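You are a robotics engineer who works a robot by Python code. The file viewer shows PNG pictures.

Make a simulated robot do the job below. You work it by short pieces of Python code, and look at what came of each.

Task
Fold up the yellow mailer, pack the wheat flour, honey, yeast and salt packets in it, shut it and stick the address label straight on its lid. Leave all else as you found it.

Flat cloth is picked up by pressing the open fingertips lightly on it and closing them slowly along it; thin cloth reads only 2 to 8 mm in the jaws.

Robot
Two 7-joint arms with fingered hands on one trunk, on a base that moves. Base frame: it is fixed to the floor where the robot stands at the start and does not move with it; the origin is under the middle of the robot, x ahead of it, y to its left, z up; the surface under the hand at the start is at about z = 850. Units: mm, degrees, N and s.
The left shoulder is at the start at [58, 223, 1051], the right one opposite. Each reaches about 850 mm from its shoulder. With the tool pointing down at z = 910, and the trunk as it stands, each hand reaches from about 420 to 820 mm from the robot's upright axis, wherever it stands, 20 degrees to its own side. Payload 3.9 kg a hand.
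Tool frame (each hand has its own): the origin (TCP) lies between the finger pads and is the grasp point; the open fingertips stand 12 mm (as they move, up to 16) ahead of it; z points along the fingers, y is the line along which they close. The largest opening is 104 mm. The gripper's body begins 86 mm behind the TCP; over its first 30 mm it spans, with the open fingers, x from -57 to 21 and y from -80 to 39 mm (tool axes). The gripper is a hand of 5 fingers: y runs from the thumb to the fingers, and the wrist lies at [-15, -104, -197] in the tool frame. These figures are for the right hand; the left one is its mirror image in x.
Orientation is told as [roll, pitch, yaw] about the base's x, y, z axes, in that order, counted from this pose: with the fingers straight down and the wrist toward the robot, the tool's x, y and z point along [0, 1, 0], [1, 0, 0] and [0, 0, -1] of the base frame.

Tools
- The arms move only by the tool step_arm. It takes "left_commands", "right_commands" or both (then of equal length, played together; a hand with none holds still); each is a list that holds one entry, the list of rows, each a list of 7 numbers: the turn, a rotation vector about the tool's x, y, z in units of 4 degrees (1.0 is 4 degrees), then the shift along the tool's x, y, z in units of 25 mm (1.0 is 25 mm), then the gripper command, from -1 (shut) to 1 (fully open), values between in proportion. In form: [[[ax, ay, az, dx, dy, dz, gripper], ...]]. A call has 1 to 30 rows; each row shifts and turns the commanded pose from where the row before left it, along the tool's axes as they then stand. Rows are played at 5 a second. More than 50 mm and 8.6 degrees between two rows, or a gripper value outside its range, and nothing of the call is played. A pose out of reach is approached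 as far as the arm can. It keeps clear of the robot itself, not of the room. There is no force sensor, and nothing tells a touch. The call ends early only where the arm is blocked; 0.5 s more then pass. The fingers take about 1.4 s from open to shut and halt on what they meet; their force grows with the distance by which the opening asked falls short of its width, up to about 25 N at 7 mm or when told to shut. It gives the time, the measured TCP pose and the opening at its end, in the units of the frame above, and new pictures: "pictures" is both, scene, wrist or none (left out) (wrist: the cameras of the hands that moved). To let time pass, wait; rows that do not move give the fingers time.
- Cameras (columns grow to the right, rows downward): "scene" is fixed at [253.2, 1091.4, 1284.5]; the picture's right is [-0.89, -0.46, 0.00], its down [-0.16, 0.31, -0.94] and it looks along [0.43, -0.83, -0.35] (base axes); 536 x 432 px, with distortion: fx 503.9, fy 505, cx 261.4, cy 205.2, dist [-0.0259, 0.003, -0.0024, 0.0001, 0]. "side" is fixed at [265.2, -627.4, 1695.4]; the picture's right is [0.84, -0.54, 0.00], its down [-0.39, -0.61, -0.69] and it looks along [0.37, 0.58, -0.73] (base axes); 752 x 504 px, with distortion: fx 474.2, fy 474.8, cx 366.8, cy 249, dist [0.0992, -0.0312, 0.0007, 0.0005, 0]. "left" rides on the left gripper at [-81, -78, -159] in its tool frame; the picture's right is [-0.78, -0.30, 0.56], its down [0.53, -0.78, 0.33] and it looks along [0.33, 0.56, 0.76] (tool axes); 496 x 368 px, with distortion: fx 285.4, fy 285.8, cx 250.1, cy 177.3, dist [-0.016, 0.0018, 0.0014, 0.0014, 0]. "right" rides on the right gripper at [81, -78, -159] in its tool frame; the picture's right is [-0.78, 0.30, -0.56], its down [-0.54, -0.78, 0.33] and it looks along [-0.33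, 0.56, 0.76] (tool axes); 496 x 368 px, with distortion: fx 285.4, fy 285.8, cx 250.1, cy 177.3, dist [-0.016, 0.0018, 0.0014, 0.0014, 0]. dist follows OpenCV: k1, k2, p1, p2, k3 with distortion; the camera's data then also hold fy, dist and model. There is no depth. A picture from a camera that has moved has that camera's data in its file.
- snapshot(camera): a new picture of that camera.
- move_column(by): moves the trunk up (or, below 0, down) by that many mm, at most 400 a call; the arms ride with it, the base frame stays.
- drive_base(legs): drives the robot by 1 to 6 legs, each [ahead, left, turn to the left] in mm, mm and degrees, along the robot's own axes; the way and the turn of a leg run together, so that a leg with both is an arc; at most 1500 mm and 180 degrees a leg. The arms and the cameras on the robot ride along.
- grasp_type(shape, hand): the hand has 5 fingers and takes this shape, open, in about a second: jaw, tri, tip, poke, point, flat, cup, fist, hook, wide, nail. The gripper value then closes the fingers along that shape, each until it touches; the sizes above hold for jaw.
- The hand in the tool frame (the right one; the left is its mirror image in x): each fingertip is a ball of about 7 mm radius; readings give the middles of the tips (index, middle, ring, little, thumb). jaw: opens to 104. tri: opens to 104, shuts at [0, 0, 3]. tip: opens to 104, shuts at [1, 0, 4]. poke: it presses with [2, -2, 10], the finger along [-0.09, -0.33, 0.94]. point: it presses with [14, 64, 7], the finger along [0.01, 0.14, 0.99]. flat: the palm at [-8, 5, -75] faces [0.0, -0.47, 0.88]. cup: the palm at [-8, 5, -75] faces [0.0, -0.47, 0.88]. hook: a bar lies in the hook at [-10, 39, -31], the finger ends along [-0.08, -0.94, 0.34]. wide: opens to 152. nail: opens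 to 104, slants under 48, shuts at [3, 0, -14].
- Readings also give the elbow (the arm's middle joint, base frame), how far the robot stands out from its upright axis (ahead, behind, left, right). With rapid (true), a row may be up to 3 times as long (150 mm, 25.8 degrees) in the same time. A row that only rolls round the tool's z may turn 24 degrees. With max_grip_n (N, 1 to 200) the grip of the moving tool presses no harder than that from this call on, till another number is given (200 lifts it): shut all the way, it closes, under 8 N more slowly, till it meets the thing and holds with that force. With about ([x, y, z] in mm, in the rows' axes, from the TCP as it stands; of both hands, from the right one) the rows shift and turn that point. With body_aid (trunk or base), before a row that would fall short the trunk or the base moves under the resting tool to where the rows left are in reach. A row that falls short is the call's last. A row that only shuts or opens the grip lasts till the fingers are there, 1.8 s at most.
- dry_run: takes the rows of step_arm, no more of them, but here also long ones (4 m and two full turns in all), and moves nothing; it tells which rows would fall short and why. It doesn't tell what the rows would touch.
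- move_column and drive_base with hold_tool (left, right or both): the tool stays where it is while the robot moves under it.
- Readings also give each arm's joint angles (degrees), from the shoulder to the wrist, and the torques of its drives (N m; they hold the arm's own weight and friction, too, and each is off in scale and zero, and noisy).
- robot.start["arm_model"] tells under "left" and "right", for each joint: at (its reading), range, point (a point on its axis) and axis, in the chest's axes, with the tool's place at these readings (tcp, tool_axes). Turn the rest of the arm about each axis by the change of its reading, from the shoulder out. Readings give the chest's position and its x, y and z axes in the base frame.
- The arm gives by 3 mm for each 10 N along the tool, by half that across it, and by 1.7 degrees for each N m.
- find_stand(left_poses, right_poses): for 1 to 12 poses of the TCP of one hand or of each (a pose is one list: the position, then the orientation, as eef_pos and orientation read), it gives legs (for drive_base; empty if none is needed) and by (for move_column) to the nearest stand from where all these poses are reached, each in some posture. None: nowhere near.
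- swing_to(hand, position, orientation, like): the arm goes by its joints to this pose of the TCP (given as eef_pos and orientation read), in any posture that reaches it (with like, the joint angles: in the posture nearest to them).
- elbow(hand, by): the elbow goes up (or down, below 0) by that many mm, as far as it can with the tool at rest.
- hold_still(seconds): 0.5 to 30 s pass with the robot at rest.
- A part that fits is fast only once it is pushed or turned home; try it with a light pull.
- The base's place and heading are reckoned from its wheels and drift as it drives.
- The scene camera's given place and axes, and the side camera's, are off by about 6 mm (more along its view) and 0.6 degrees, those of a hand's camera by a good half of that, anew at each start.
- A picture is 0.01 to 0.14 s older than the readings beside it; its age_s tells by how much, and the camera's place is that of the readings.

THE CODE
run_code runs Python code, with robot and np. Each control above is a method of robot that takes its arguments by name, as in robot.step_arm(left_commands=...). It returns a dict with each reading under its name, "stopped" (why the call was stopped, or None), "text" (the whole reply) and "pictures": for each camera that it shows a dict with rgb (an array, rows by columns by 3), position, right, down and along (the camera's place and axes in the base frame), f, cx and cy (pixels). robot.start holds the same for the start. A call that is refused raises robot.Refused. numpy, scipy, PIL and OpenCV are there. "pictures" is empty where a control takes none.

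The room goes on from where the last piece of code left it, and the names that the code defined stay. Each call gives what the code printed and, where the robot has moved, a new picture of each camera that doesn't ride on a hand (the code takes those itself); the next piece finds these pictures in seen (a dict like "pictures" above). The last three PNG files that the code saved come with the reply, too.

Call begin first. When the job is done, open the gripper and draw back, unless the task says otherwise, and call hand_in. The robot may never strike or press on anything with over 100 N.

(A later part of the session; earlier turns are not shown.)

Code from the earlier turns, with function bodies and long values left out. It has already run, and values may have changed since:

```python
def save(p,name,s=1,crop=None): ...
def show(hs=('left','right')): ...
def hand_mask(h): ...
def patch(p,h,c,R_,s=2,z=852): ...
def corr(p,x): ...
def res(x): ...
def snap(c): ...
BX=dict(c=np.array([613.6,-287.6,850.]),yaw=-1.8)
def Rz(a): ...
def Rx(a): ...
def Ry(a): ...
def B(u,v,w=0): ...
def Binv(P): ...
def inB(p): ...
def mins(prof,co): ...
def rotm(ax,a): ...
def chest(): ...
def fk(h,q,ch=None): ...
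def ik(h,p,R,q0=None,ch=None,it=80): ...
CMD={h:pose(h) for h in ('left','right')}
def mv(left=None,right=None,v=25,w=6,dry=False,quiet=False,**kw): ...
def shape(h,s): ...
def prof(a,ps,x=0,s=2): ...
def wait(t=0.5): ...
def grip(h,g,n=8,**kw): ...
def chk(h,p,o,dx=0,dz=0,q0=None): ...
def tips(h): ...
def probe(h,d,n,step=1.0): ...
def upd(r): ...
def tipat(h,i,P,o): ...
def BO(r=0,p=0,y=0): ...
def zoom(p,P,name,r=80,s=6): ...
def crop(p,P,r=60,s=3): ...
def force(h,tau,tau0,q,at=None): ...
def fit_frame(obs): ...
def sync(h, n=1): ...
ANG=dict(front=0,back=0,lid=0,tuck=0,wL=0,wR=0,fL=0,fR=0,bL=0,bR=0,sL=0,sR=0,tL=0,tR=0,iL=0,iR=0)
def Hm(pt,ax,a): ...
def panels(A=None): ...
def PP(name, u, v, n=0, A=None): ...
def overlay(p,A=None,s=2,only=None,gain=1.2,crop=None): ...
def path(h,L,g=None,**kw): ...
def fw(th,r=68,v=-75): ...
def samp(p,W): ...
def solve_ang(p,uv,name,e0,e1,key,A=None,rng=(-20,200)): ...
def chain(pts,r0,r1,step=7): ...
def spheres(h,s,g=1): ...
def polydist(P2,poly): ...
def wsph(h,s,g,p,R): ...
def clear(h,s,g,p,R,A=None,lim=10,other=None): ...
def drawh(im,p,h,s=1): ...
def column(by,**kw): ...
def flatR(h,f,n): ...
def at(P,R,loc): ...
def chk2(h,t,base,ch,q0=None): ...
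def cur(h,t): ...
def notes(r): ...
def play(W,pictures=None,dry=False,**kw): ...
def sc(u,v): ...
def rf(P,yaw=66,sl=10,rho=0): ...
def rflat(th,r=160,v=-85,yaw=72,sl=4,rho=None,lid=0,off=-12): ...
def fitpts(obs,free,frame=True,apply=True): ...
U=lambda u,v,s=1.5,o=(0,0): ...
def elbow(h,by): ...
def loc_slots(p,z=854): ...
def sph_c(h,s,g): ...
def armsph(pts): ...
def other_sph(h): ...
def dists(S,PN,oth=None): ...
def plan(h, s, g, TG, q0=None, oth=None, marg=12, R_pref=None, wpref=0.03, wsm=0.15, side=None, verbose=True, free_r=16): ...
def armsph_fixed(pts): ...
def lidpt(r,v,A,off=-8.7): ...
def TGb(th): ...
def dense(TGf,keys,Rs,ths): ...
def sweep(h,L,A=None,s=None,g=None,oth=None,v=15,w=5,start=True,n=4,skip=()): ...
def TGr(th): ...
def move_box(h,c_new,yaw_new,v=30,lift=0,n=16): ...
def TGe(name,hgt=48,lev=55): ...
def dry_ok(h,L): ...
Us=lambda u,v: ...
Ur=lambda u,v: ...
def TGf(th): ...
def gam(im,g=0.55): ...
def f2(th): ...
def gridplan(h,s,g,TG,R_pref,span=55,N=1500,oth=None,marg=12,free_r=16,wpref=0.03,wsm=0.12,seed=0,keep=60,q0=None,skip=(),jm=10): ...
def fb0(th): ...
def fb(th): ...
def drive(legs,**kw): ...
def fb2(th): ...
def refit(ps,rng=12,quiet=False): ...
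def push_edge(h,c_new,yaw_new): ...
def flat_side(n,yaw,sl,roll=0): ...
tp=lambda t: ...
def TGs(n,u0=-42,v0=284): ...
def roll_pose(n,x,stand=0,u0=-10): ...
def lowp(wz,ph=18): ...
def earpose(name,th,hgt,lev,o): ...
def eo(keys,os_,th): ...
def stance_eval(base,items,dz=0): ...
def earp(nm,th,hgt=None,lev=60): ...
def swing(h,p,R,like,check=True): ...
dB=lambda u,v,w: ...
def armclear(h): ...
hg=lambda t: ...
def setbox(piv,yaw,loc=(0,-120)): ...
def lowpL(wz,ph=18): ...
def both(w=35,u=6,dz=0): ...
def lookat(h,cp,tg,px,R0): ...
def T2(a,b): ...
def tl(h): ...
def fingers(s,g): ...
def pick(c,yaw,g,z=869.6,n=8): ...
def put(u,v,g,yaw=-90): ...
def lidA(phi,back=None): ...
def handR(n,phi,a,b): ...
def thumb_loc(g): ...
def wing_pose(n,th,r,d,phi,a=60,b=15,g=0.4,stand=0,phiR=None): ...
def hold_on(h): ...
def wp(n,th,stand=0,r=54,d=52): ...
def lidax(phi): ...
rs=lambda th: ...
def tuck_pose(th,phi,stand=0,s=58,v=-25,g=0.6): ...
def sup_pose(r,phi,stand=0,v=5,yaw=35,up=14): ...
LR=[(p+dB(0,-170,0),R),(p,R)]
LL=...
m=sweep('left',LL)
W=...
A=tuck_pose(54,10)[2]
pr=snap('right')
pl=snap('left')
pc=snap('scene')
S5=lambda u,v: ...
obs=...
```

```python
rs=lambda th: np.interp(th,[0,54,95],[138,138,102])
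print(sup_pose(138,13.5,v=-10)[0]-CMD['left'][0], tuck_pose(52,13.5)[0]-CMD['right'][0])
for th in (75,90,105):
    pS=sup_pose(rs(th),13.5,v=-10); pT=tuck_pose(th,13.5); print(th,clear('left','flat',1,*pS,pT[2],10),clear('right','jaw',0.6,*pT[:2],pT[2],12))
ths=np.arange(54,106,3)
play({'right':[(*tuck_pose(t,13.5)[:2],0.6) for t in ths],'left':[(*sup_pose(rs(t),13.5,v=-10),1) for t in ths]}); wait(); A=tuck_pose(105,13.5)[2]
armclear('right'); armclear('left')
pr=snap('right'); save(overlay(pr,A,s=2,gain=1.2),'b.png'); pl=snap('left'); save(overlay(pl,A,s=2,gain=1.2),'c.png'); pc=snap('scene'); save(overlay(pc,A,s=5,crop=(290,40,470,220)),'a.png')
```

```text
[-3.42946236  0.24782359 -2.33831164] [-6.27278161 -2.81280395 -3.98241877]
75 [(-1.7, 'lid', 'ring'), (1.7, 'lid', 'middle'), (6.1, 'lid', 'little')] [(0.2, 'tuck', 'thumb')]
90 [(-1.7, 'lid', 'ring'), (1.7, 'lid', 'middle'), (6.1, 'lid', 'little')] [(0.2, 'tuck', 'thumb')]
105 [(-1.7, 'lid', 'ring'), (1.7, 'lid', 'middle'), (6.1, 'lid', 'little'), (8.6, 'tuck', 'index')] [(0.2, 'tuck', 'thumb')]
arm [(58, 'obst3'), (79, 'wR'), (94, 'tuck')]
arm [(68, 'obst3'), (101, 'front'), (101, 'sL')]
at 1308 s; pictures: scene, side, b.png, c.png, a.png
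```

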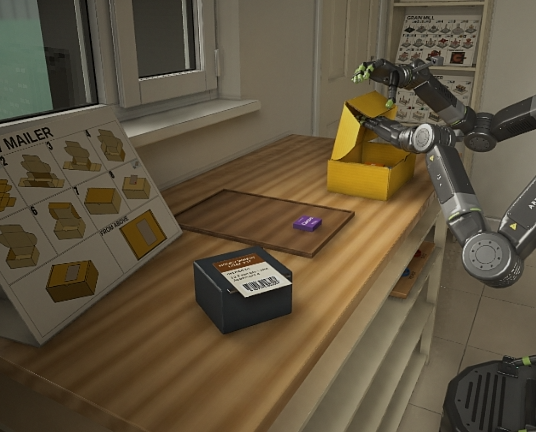

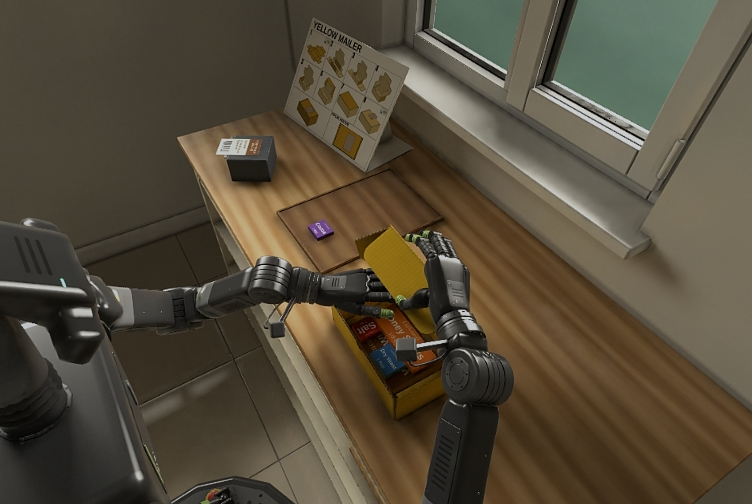

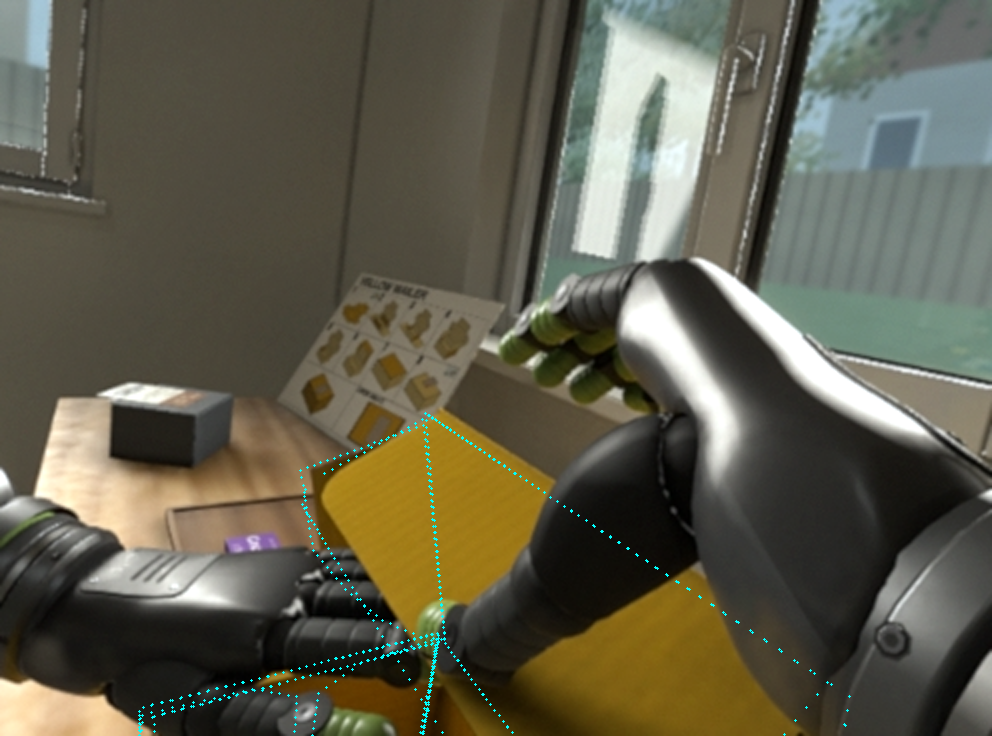

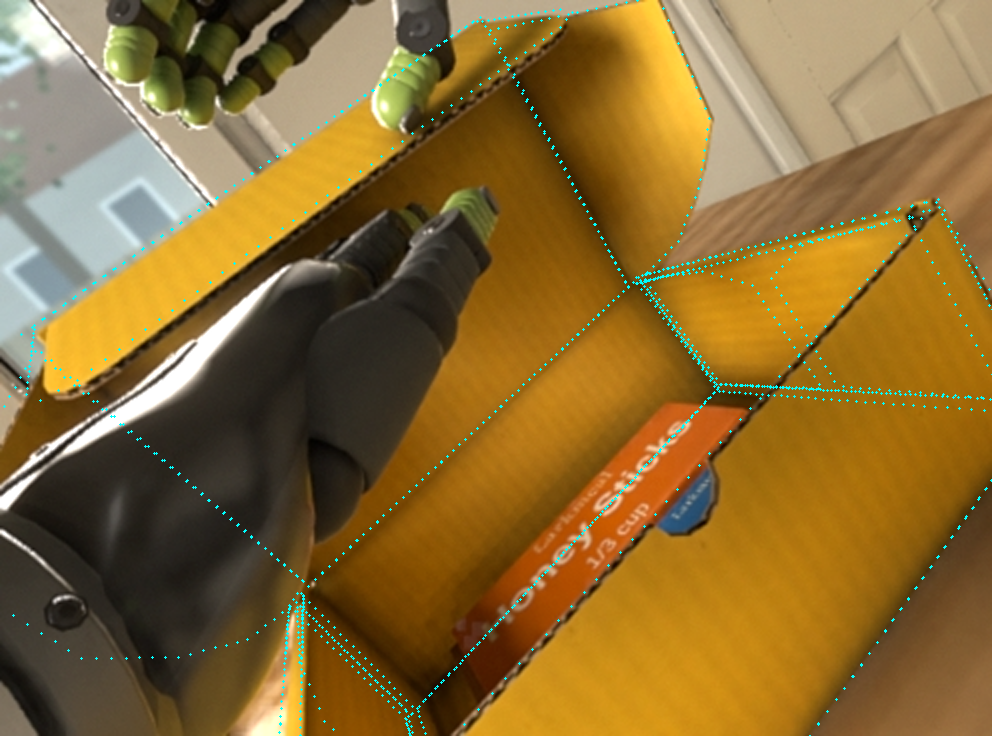

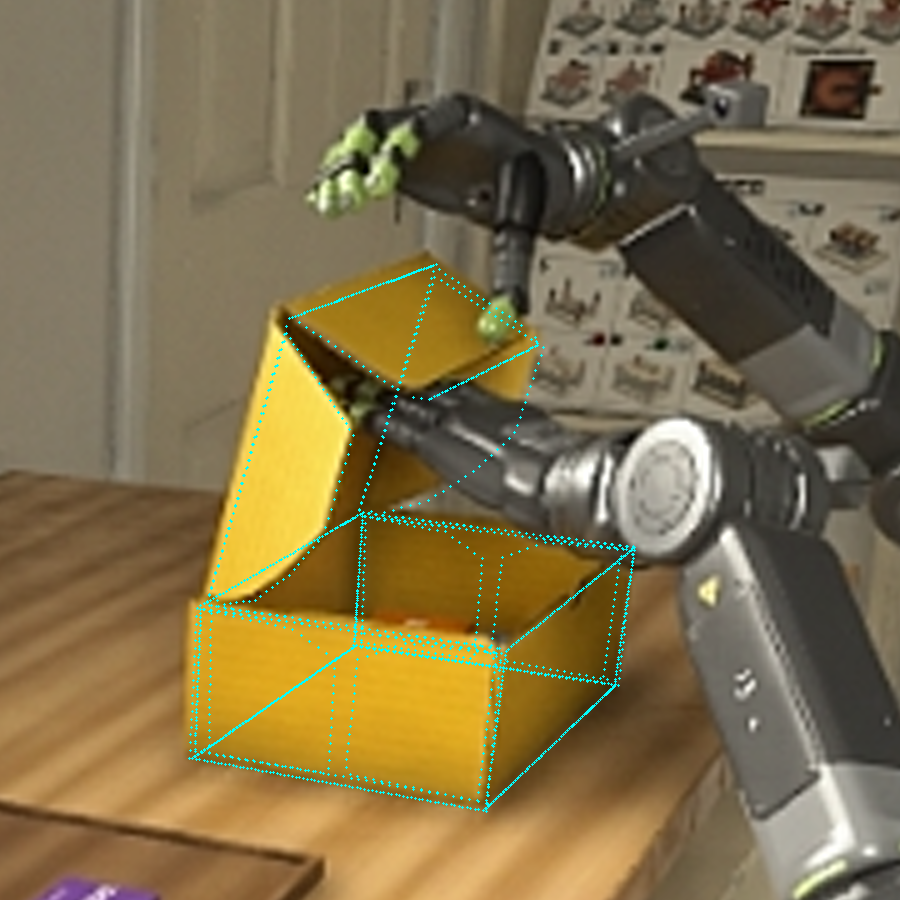

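```python
play({'right':[(*tuck_pose(t,12,st)[:2],0.6) for t,st in zip(np.arange(98,49,-6),np.linspace(0,12,9))]})
ANG.update(tuck=68,**lidA(8,88))
p0,R=CMD['right']; LR=[(p0+dB(0,-170,15),R)]
LL=[sup_pose(102,13.5,35,v=5,yaw=42),sup_pose(105,13.5,85,v=70,yaw=60,up=8),sup_pose(130,13.5,95,v=210,yaw=70,up=0)]
m=sweep('left',LL); sweep('right',LR)
mv(right=LR[0],v=18,quiet=True)
for t in LL: mv(left=t,v=15,w=4,quiet=True)
shape('left','jaw')
LL=[(B(-50,290,200),BO(0,-22,-72))]; LR=[(B(-50,-290,200),BO(0,-22,72))]
sweep('left',LL); sweep('right',LR); mv(left=(*LL[0],0.5),right=(*LR[0],0.5),v=20,w=5)
pr=snap('right'); save(overlay(pr,s=2,gain=1.2),'b.png'); pl=snap('left'); save(overlay(pl,s=2,gain=1.1),'c.png'); pc=snap('scene')
```

```text
sweep left [(18.3, 'wL', 'little', 2), (20.6, 'lid', 'ring', 0), (43.3, 'front', 'palm', 0), (43.9, 'sL', 'palm', 0)]
sweep right [(22.0, 'tuck', 'thumb', 0), (50.5, 'lid', 'palm', 0), (56.9, 'wR', 'palm', 0), (78.9, 'other', 'thumb', 0)]
sweep left [(85.4, 'wL', 'middle', 0), (91.1, 'obst0', 'thumb', 0), (94.3, 'obst3', 'thumb', 0)]
sweep right [(84.0, 'lid', 'middle', 0), (84.8, 'wR', 'index', 0), (86.9, 'tuck', 'index', 0)]
  err left [-0.3 -1.1  1.5] [0.2 0.3 0.1]
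  err right [ 0.4  3.2 -0.8] [-0.1 -0.2  0.1]
at 1324 s; pictures: scene, side, b.png, c.png
```

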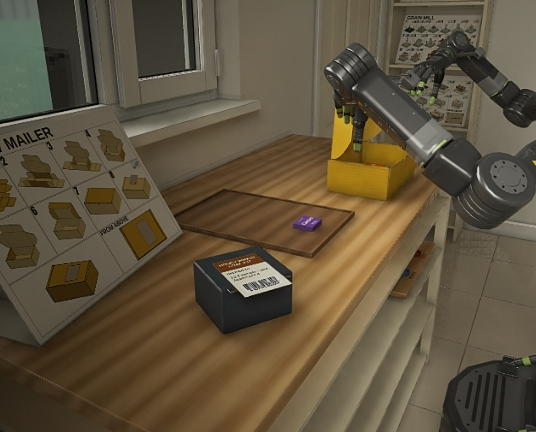

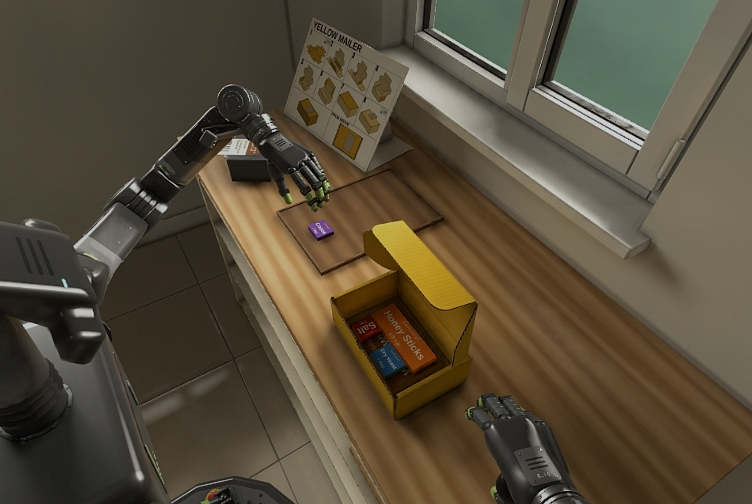

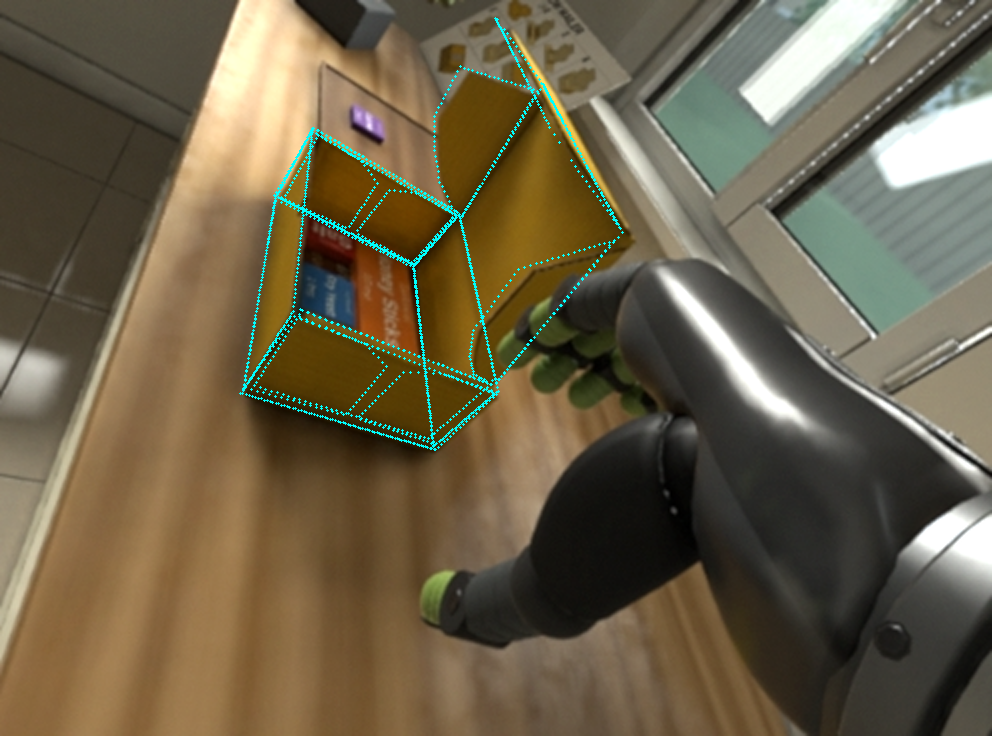

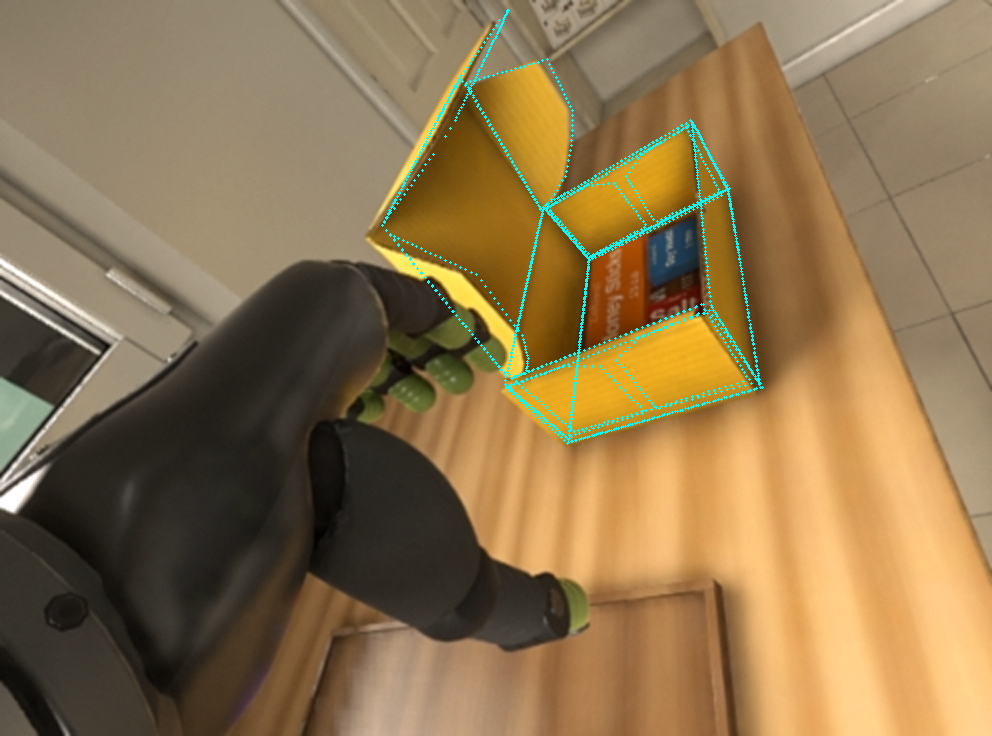

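```python
U2=lambda u,v: U(u,v,2)
obs=[(pr,U2(632,240),'lid',(315,-111.5)),(pr,U2(541,94),'lid',(315,111.5)),(pr,U2(464,68),'wL',(283,185)),(pr,U2(532,274),'wR',(283,-185)),(pr,U2(242,394),'base',(-80.5,-124.7,-1.3)),(pr,U2(434,450),'base',(80.5,-124.7,-1.3)),(pr,U2(316,130),'front',(-161.5,120)),
(pl,U2(368,238),'lid',(315,111.5)),(pl,U2(463,88),'lid',(315,-111.5)),(pl,U2(541,60),'wR',(283,-185)),(pl,U2(470,281),'wL',(283,185)),(pl,U2(762,388),'base',(-80.5,124.7,-1.3)),(pl,U2(568,443),'base',(80.5,124.7,-1.3)),(pl,U2(692,122),'front',(-161.5,-120)),(pl,U2(494,21),'tuck',(387,-102))]
fitpts(obs,['lid','wL','wR','tuck'])
def straddle(n,phi,th=95,r=112,d=44,a=60,b=8,gap=0,g=None):
    sv=1 if n=='L' else -1; A={**lidA(phi),'w'+n:th}
    P=PP('w'+n,161.5+r,sv*(111.5+d),-8.7,A); R=handR(n,phi,a,b)
    er,ed=lidax(phi); ed=Rz(BX['yaw'])@ed; dP=(P-PP('lid',161.5+r,0,0,A))@ed
    if g is None:
        D=(dP+8.7+gap+1.2*(R[:,2]@ed))/(-R[:,1]@ed); g=((D-15)/104)*2-1
    return P-R@thumb_loc(g),R,g,A
for phi in (5,20,35,50):
    for n,h in (('L','left'),('R','right')):
        p,R,g,A=straddle(n,phi); A={**A,'wL':95,'wR':95}
        print(phi,round(g,2),cur(h,(p,R)),clear(h,'jaw',g,p,R,A,10))
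    J=np.array(fingers('jaw',g)[1])[-1]; print('  middle tip lid coords',(np.linalg.inv(panels(A)['lid'][0])@np.r_[Binv(p+R@J),1]).round(1))
```

```text
frame [ 597.1 -226.4  851.5] -3.1 {'lid': np.float64(7.6), 'wL': np.float64(56.8), 'wR': np.float64(60.9), 'tuck': np.float64(70.0)} res [2.3 5.  1.3 0.9 0.6 1.2 1.5 4.  6.1 1.7 3.8 1.6 2.1 1.2 2.8]
5 -0.09 l [ 658. -127. 1044.] e0/0 m30 q[ 66.  20. -19.  54. 109. -85.  16.] elb[388. 102. 969.] wr[ 677.   96. 1060.] [(-0.1, 'lid', 'middle'), (0.0, 'wL', 'thumb'), (0.1, 'lid', 'index'), (2.8, 'lid', 'ring')]
5 -0.09 r [ 647. -332. 1044.] e0/0 m36 q[ 60.  23. -17.  67. 106. -79.  23.] elb[ 364. -573.  942.] wr[ 642. -555. 1061.] [(-0.1, 'lid', 'middle'), (0.0, 'wR', 'thumb'), (0.1, 'lid', 'index'), (2.8, 'lid', 'ring')]
  middle tip lid coords [258.1 -85.9  -7.3   1. ]
20 -0.09 l [ 630. -125. 1033.] e0/0 m33 q[ 59.  22. -16.  67. 109. -82.   6.] elb[364. 115. 936.] wr[ 644.   97. 1051.] [(-0.1, 'lid', 'middle'), (0.0, 'wL', 'thumb'), (0.1, 'lid', 'index'), (2.8, 'lid', 'ring')]
20 -0.09 r [ 619. -331. 1033.] e0/0 m40 q[ 53.  24. -13.  78. 106. -75.  12.] elb[ 340. -580.  914.] wr[ 609. -553. 1051.] [(-0.1, 'lid', 'middle'), (0.0, 'wR', 'thumb'), (0.1, 'lid', 'index'), (2.8, 'lid', 'ring')]
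  middle tip lid coords [258.1 -85.9  -7.3   1. ]
35 -0.09 l [ 606. -124. 1016.] e0/0 m36 q[ 52.  23. -12.  76. 110. -79.  -7.] elb[341. 119. 908.] wr[ 616.   99. 1034.] [(-0.1, 'lid', 'middle'), (0.0, 'wL', 'thumb'), (0.1, 'lid', 'index'), (2.8, 'lid', 'ring')]
35 -0.09 r [ 595. -329. 1016.] e0/0 m42 q[ 46.  24. -10.  86. 105. -73.  -1.] elb[ 316. -581.  889.] wr[ 580. -552. 1034.] [(-0.1, 'lid', 'middle'), (0.0, 'wR', 'thumb'), (0.1, 'lid', 'index'), (2.8, 'lid', 'ring')]
  middle tip lid coords [258.1 -85.9  -7.3   1. ]
50 -0.09 l [ 588. -123.  994.] e0/0 m37 q[ 45.  23.  -9.  81. 110. -78. -22.] elb[318. 118. 884.] wr[ 593.  100. 1011.] [(-0.1, 'lid', 'middle'), (0.0, 'wL', 'thumb'), (0.1, 'lid', 'index'), (2.8, 'lid', 'ring')]
50 -0.09 r [ 577. -328.  994.] e0/0 m43 q[ 40.  23.  -7.  91. 106. -72. -17.] elb[ 293. -577.  866.] wr[ 558. -551. 1011.] [(-0.1, 'lid', 'middle'), (0.0, 'wR', 'thumb'), (0.1, 'lid', 'index'), (2.8, 'lid', 'ring')]
  middle tip lid coords [258.1 -85.9  -7.3   1. ]
at 1324 s; pictures: none, as the robot has not moved
```

```python
HN={'left':'L','right':'R'}
gS=straddle('L',8,97,b=16)[2]; print(gS)
def SP(phi,th,**k): return {h:straddle(n,phi,th,b=16,g=gS,**k)[:3] for h,n in HN.items()}
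T0=SP(5,40)
for h,n in HN.items():
    sv=1 if n=='L' else -1; p,R,g=T0[h]; m=sweep(h,[(p+dB(0,sv*80,15),R),(p,R)],g=gS); assert m>6
mv(**{h:(T0[h][0]+dB(0,80 if h=='left' else -80,15),T0[h][1],gS) for h in HN},v=18,w=5,quiet=True)
mv(**T0,v=10)
W={h:[] for h in HN}
for th in np.arange(44,98,3.5):
    for h,t in SP(np.interp(th,[55,75],[5.5,9]),th).items(): W[h].append(t)
play(W); wait(); A={**lidA(9),'wL':96.5,'wR':96.5}
for h in HN: armclear(h)
pr=snap('right'); save(overlay(pr,A,s=2,gain=1.4),'b.png'); pl=snap('left'); save(overlay(pl,A,s=2,gain=1.0),'c.png'); ps=snap('side'); save(overlay(ps,A,s=4,crop=(300,190,560,430)),'a.png')
```

```text
-0.08863232835968049
sweep left [(12.8, 'wL', 'thumb', 1), (24.7, 'lid', 'index', 1), (48.1, 'tuck', 'index', 1), (74.4, 'back', 'little', 1)]
sweep right [(15.5, 'wR', 'thumb', 1), (24.7, 'lid', 'index', 1), (48.1, 'tuck', 'index', 1), (74.4, 'back', 'little', 1)]
  err left [1.5 0.1 1. ] [ 0.2 -0.1 -0.3]
  err right [-1.3  1.4 -0.3] [ 0.3 -0.3  0.1]
arm [(96, 'obst3'), (131, 'wL'), (132, 'obst0')]
arm [(77, 'obst3'), (141, 'wR'), (180, 'lid')]
at 1335 s; pictures: scene, side, b.png, c.png, a.png
```

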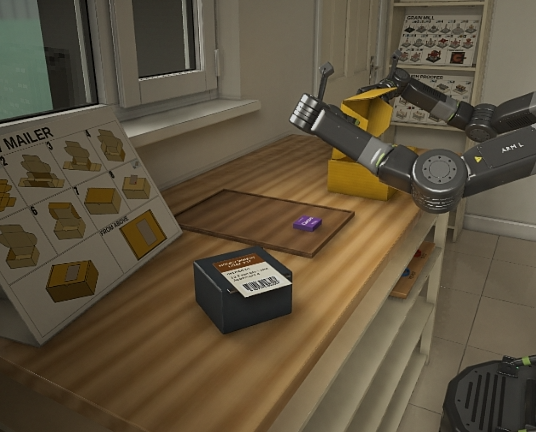

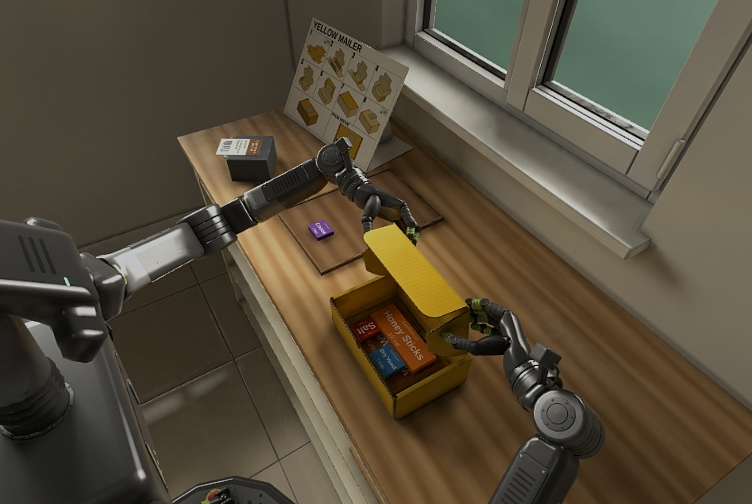

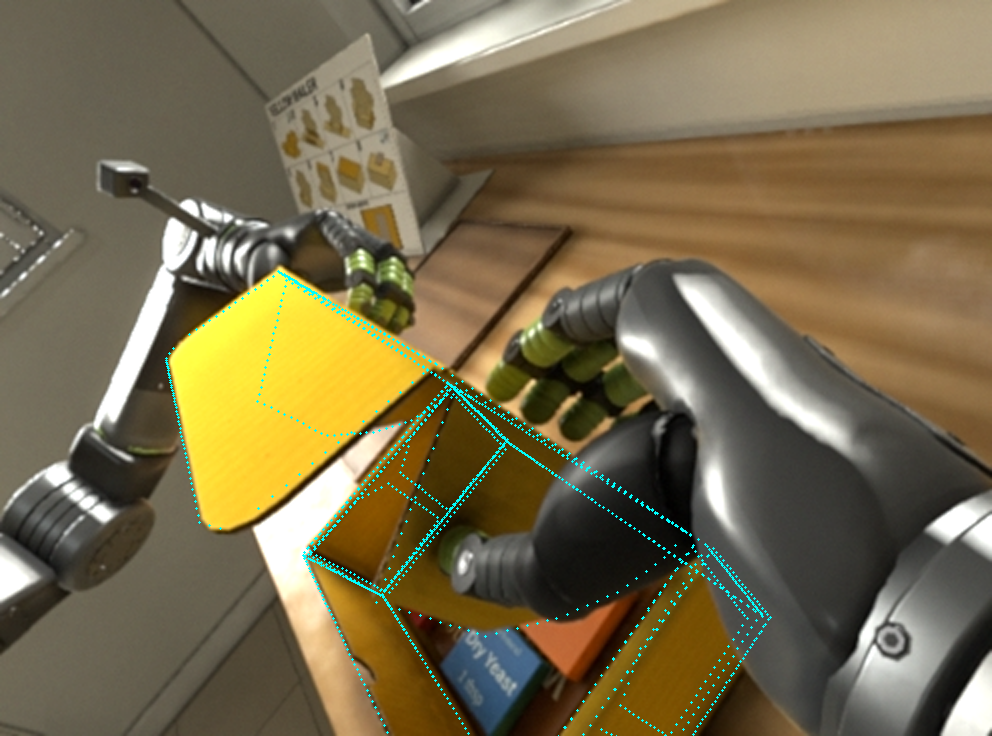

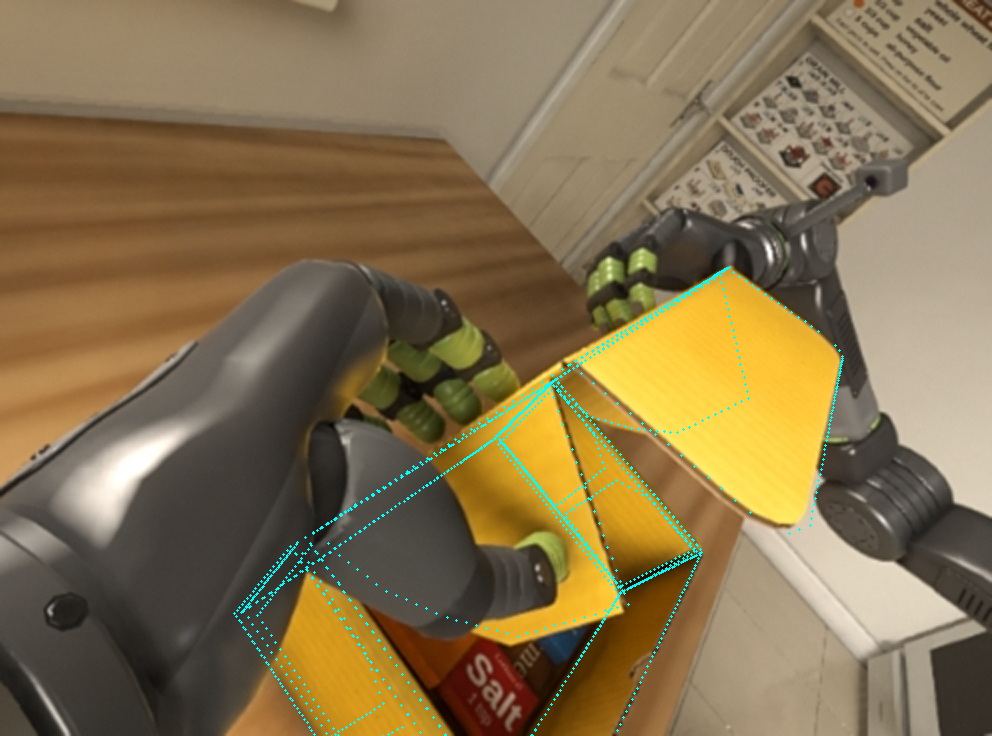

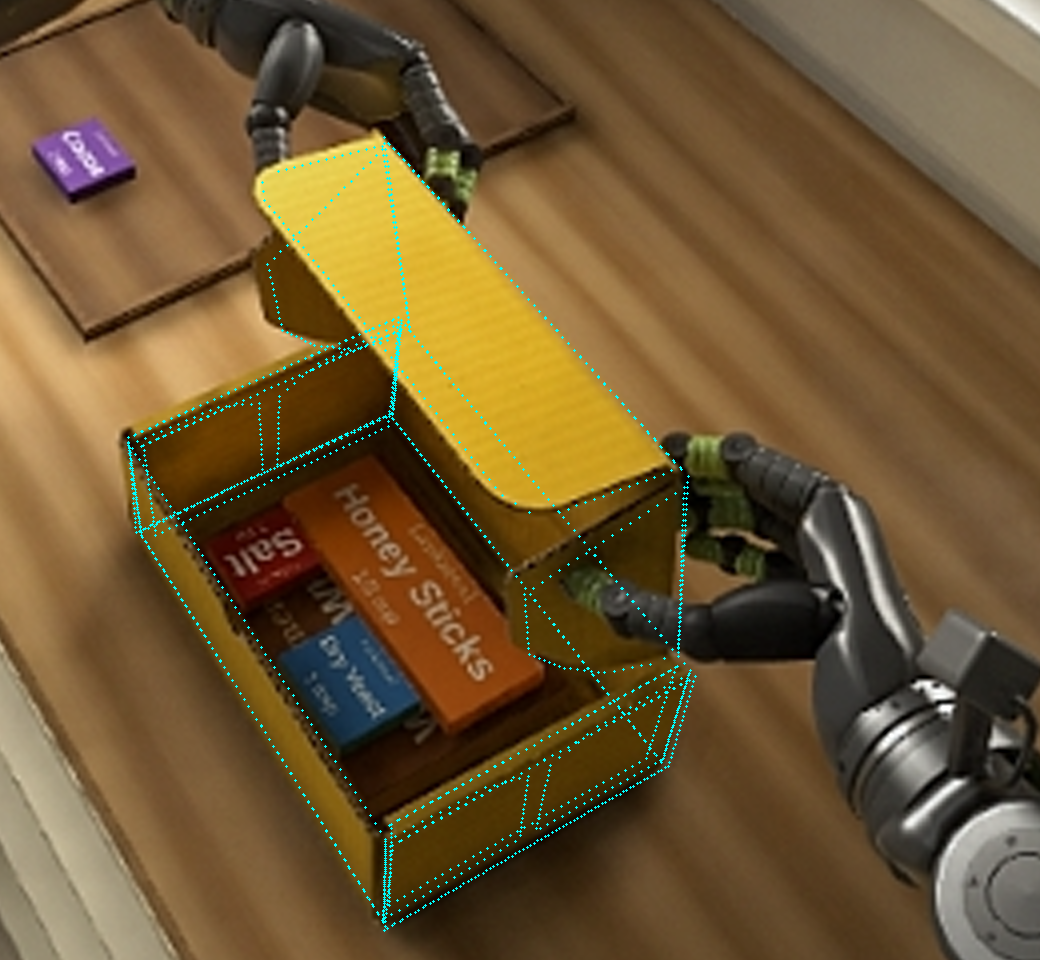

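```python
def tip_lid(f0,f1,step=1.5,th=96.5):
    W={h:[] for h in HN}
    for f in np.linspace(f0,f1,int(abs(f1-f0)/step)+1)[1:]:
        for h,t in SP(f,th).items(): W[h].append(t)
    play(W); wait()
def look3(A):
    global pr,pl,ps
    pr=snap('right'); save(overlay(pr,A,s=2,gain=1.4),'b.png'); pl=snap('left'); save(overlay(pl,A,s=2,gain=1.0),'c.png'); ps=snap('side'); save(overlay(ps,A,s=4,crop=(300,190,560,430)),'a.png')
tip_lid(9,34); look3({**lidA(34),'wL':95,'wR':97})
```

```text
at 1340 s; pictures: scene, side, b.png, c.png, a.png
```

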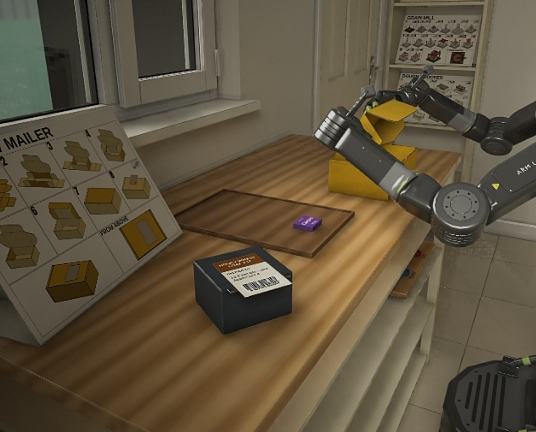

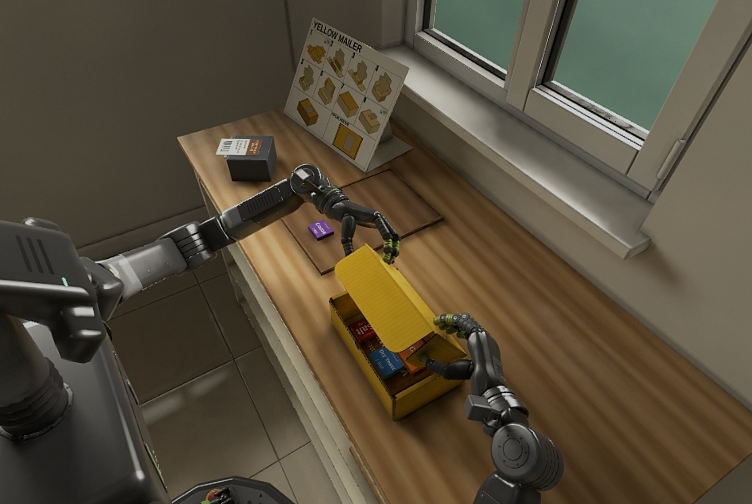

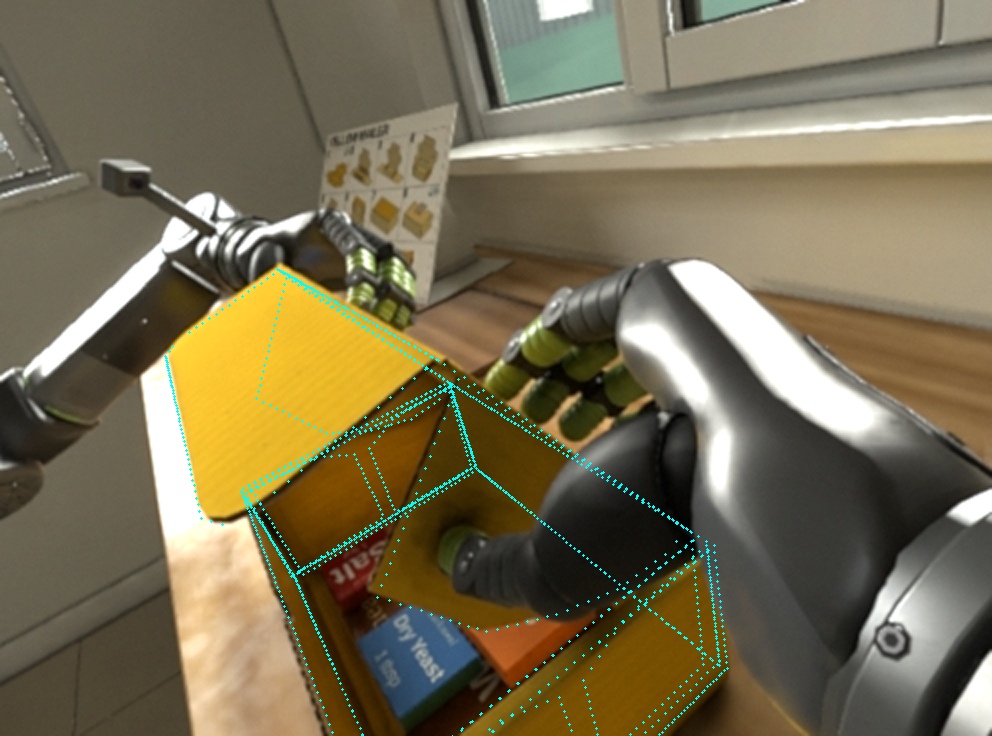

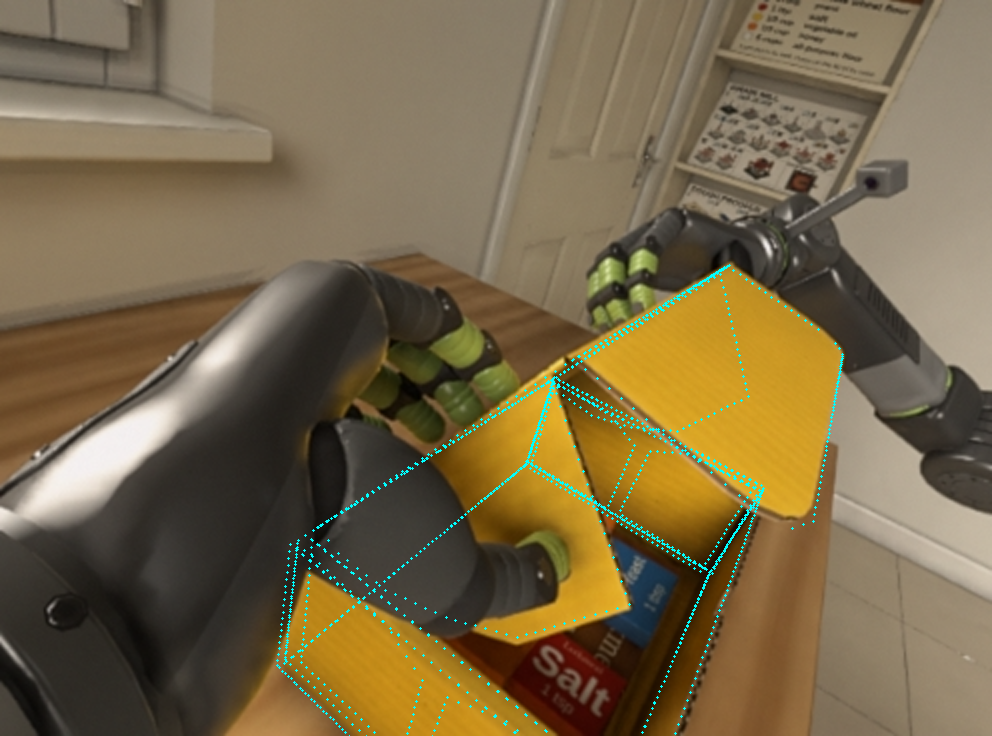

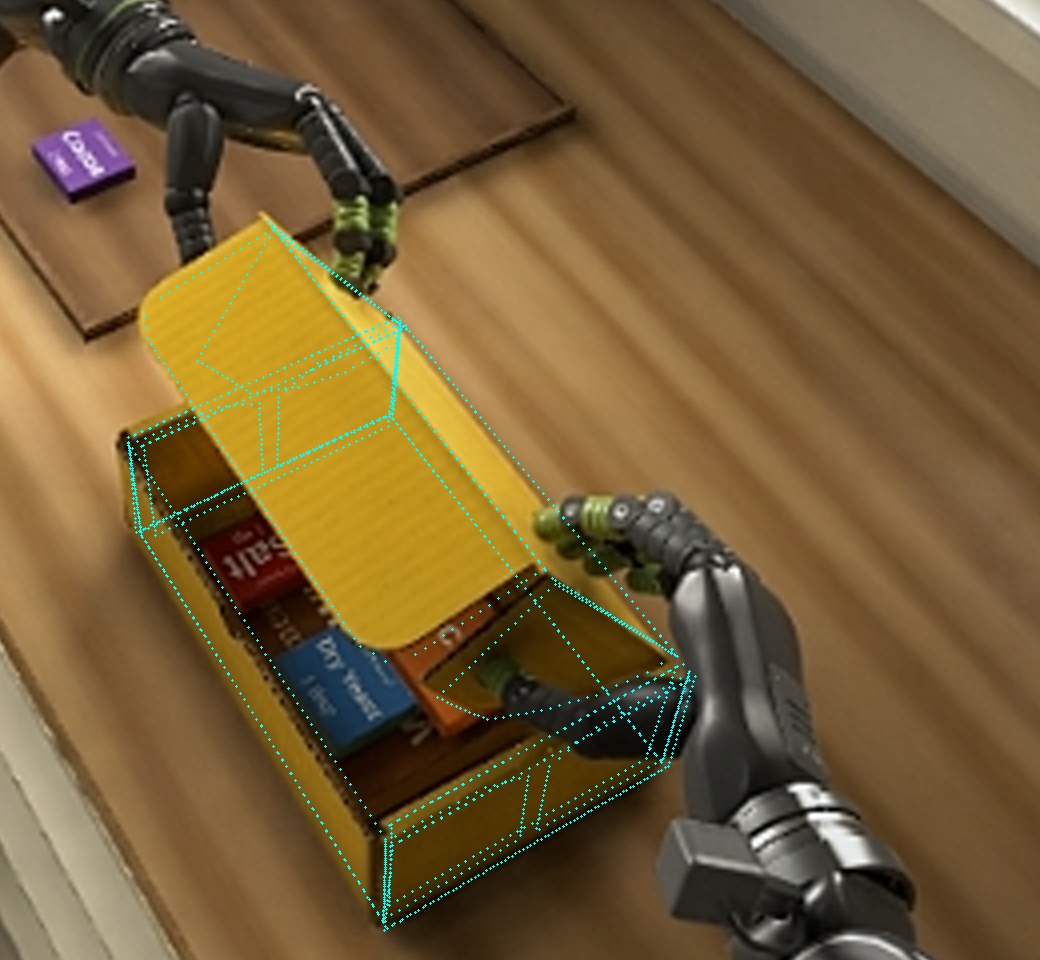

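```python
tip_lid(34,52); A={**lidA(52),'wL':95,'wR':97}; look3(A)
for h in HN: armclear(h)
show()
```

```text
arm [(60, 'obst3'), (101, 'obst0'), (153, 'wL')]
arm [(58, 'obst3'), (160, 'wR'), (180, 'sR')]
left [586.3, -122.7, 991.0] [-47.5, -36.3, -40.0] w 46.8 J [46.2, 36.6, -23.8, 90.5, 117.5, -60.8, -22.1] elb [299.3, 184.3, 914.5]
right [574.3, -327.0, 989.4] [47.4, -36.7, 33.7] w 48.2 J [39.3, 36.0, -18.3, 99.8, 108.0, -55.3, -14.2] elb [274.1, -639.0, 894.7]
t 1343.2 stopped None
at 1343 s; pictures: scene, side, b.png, c.png, a.png
```

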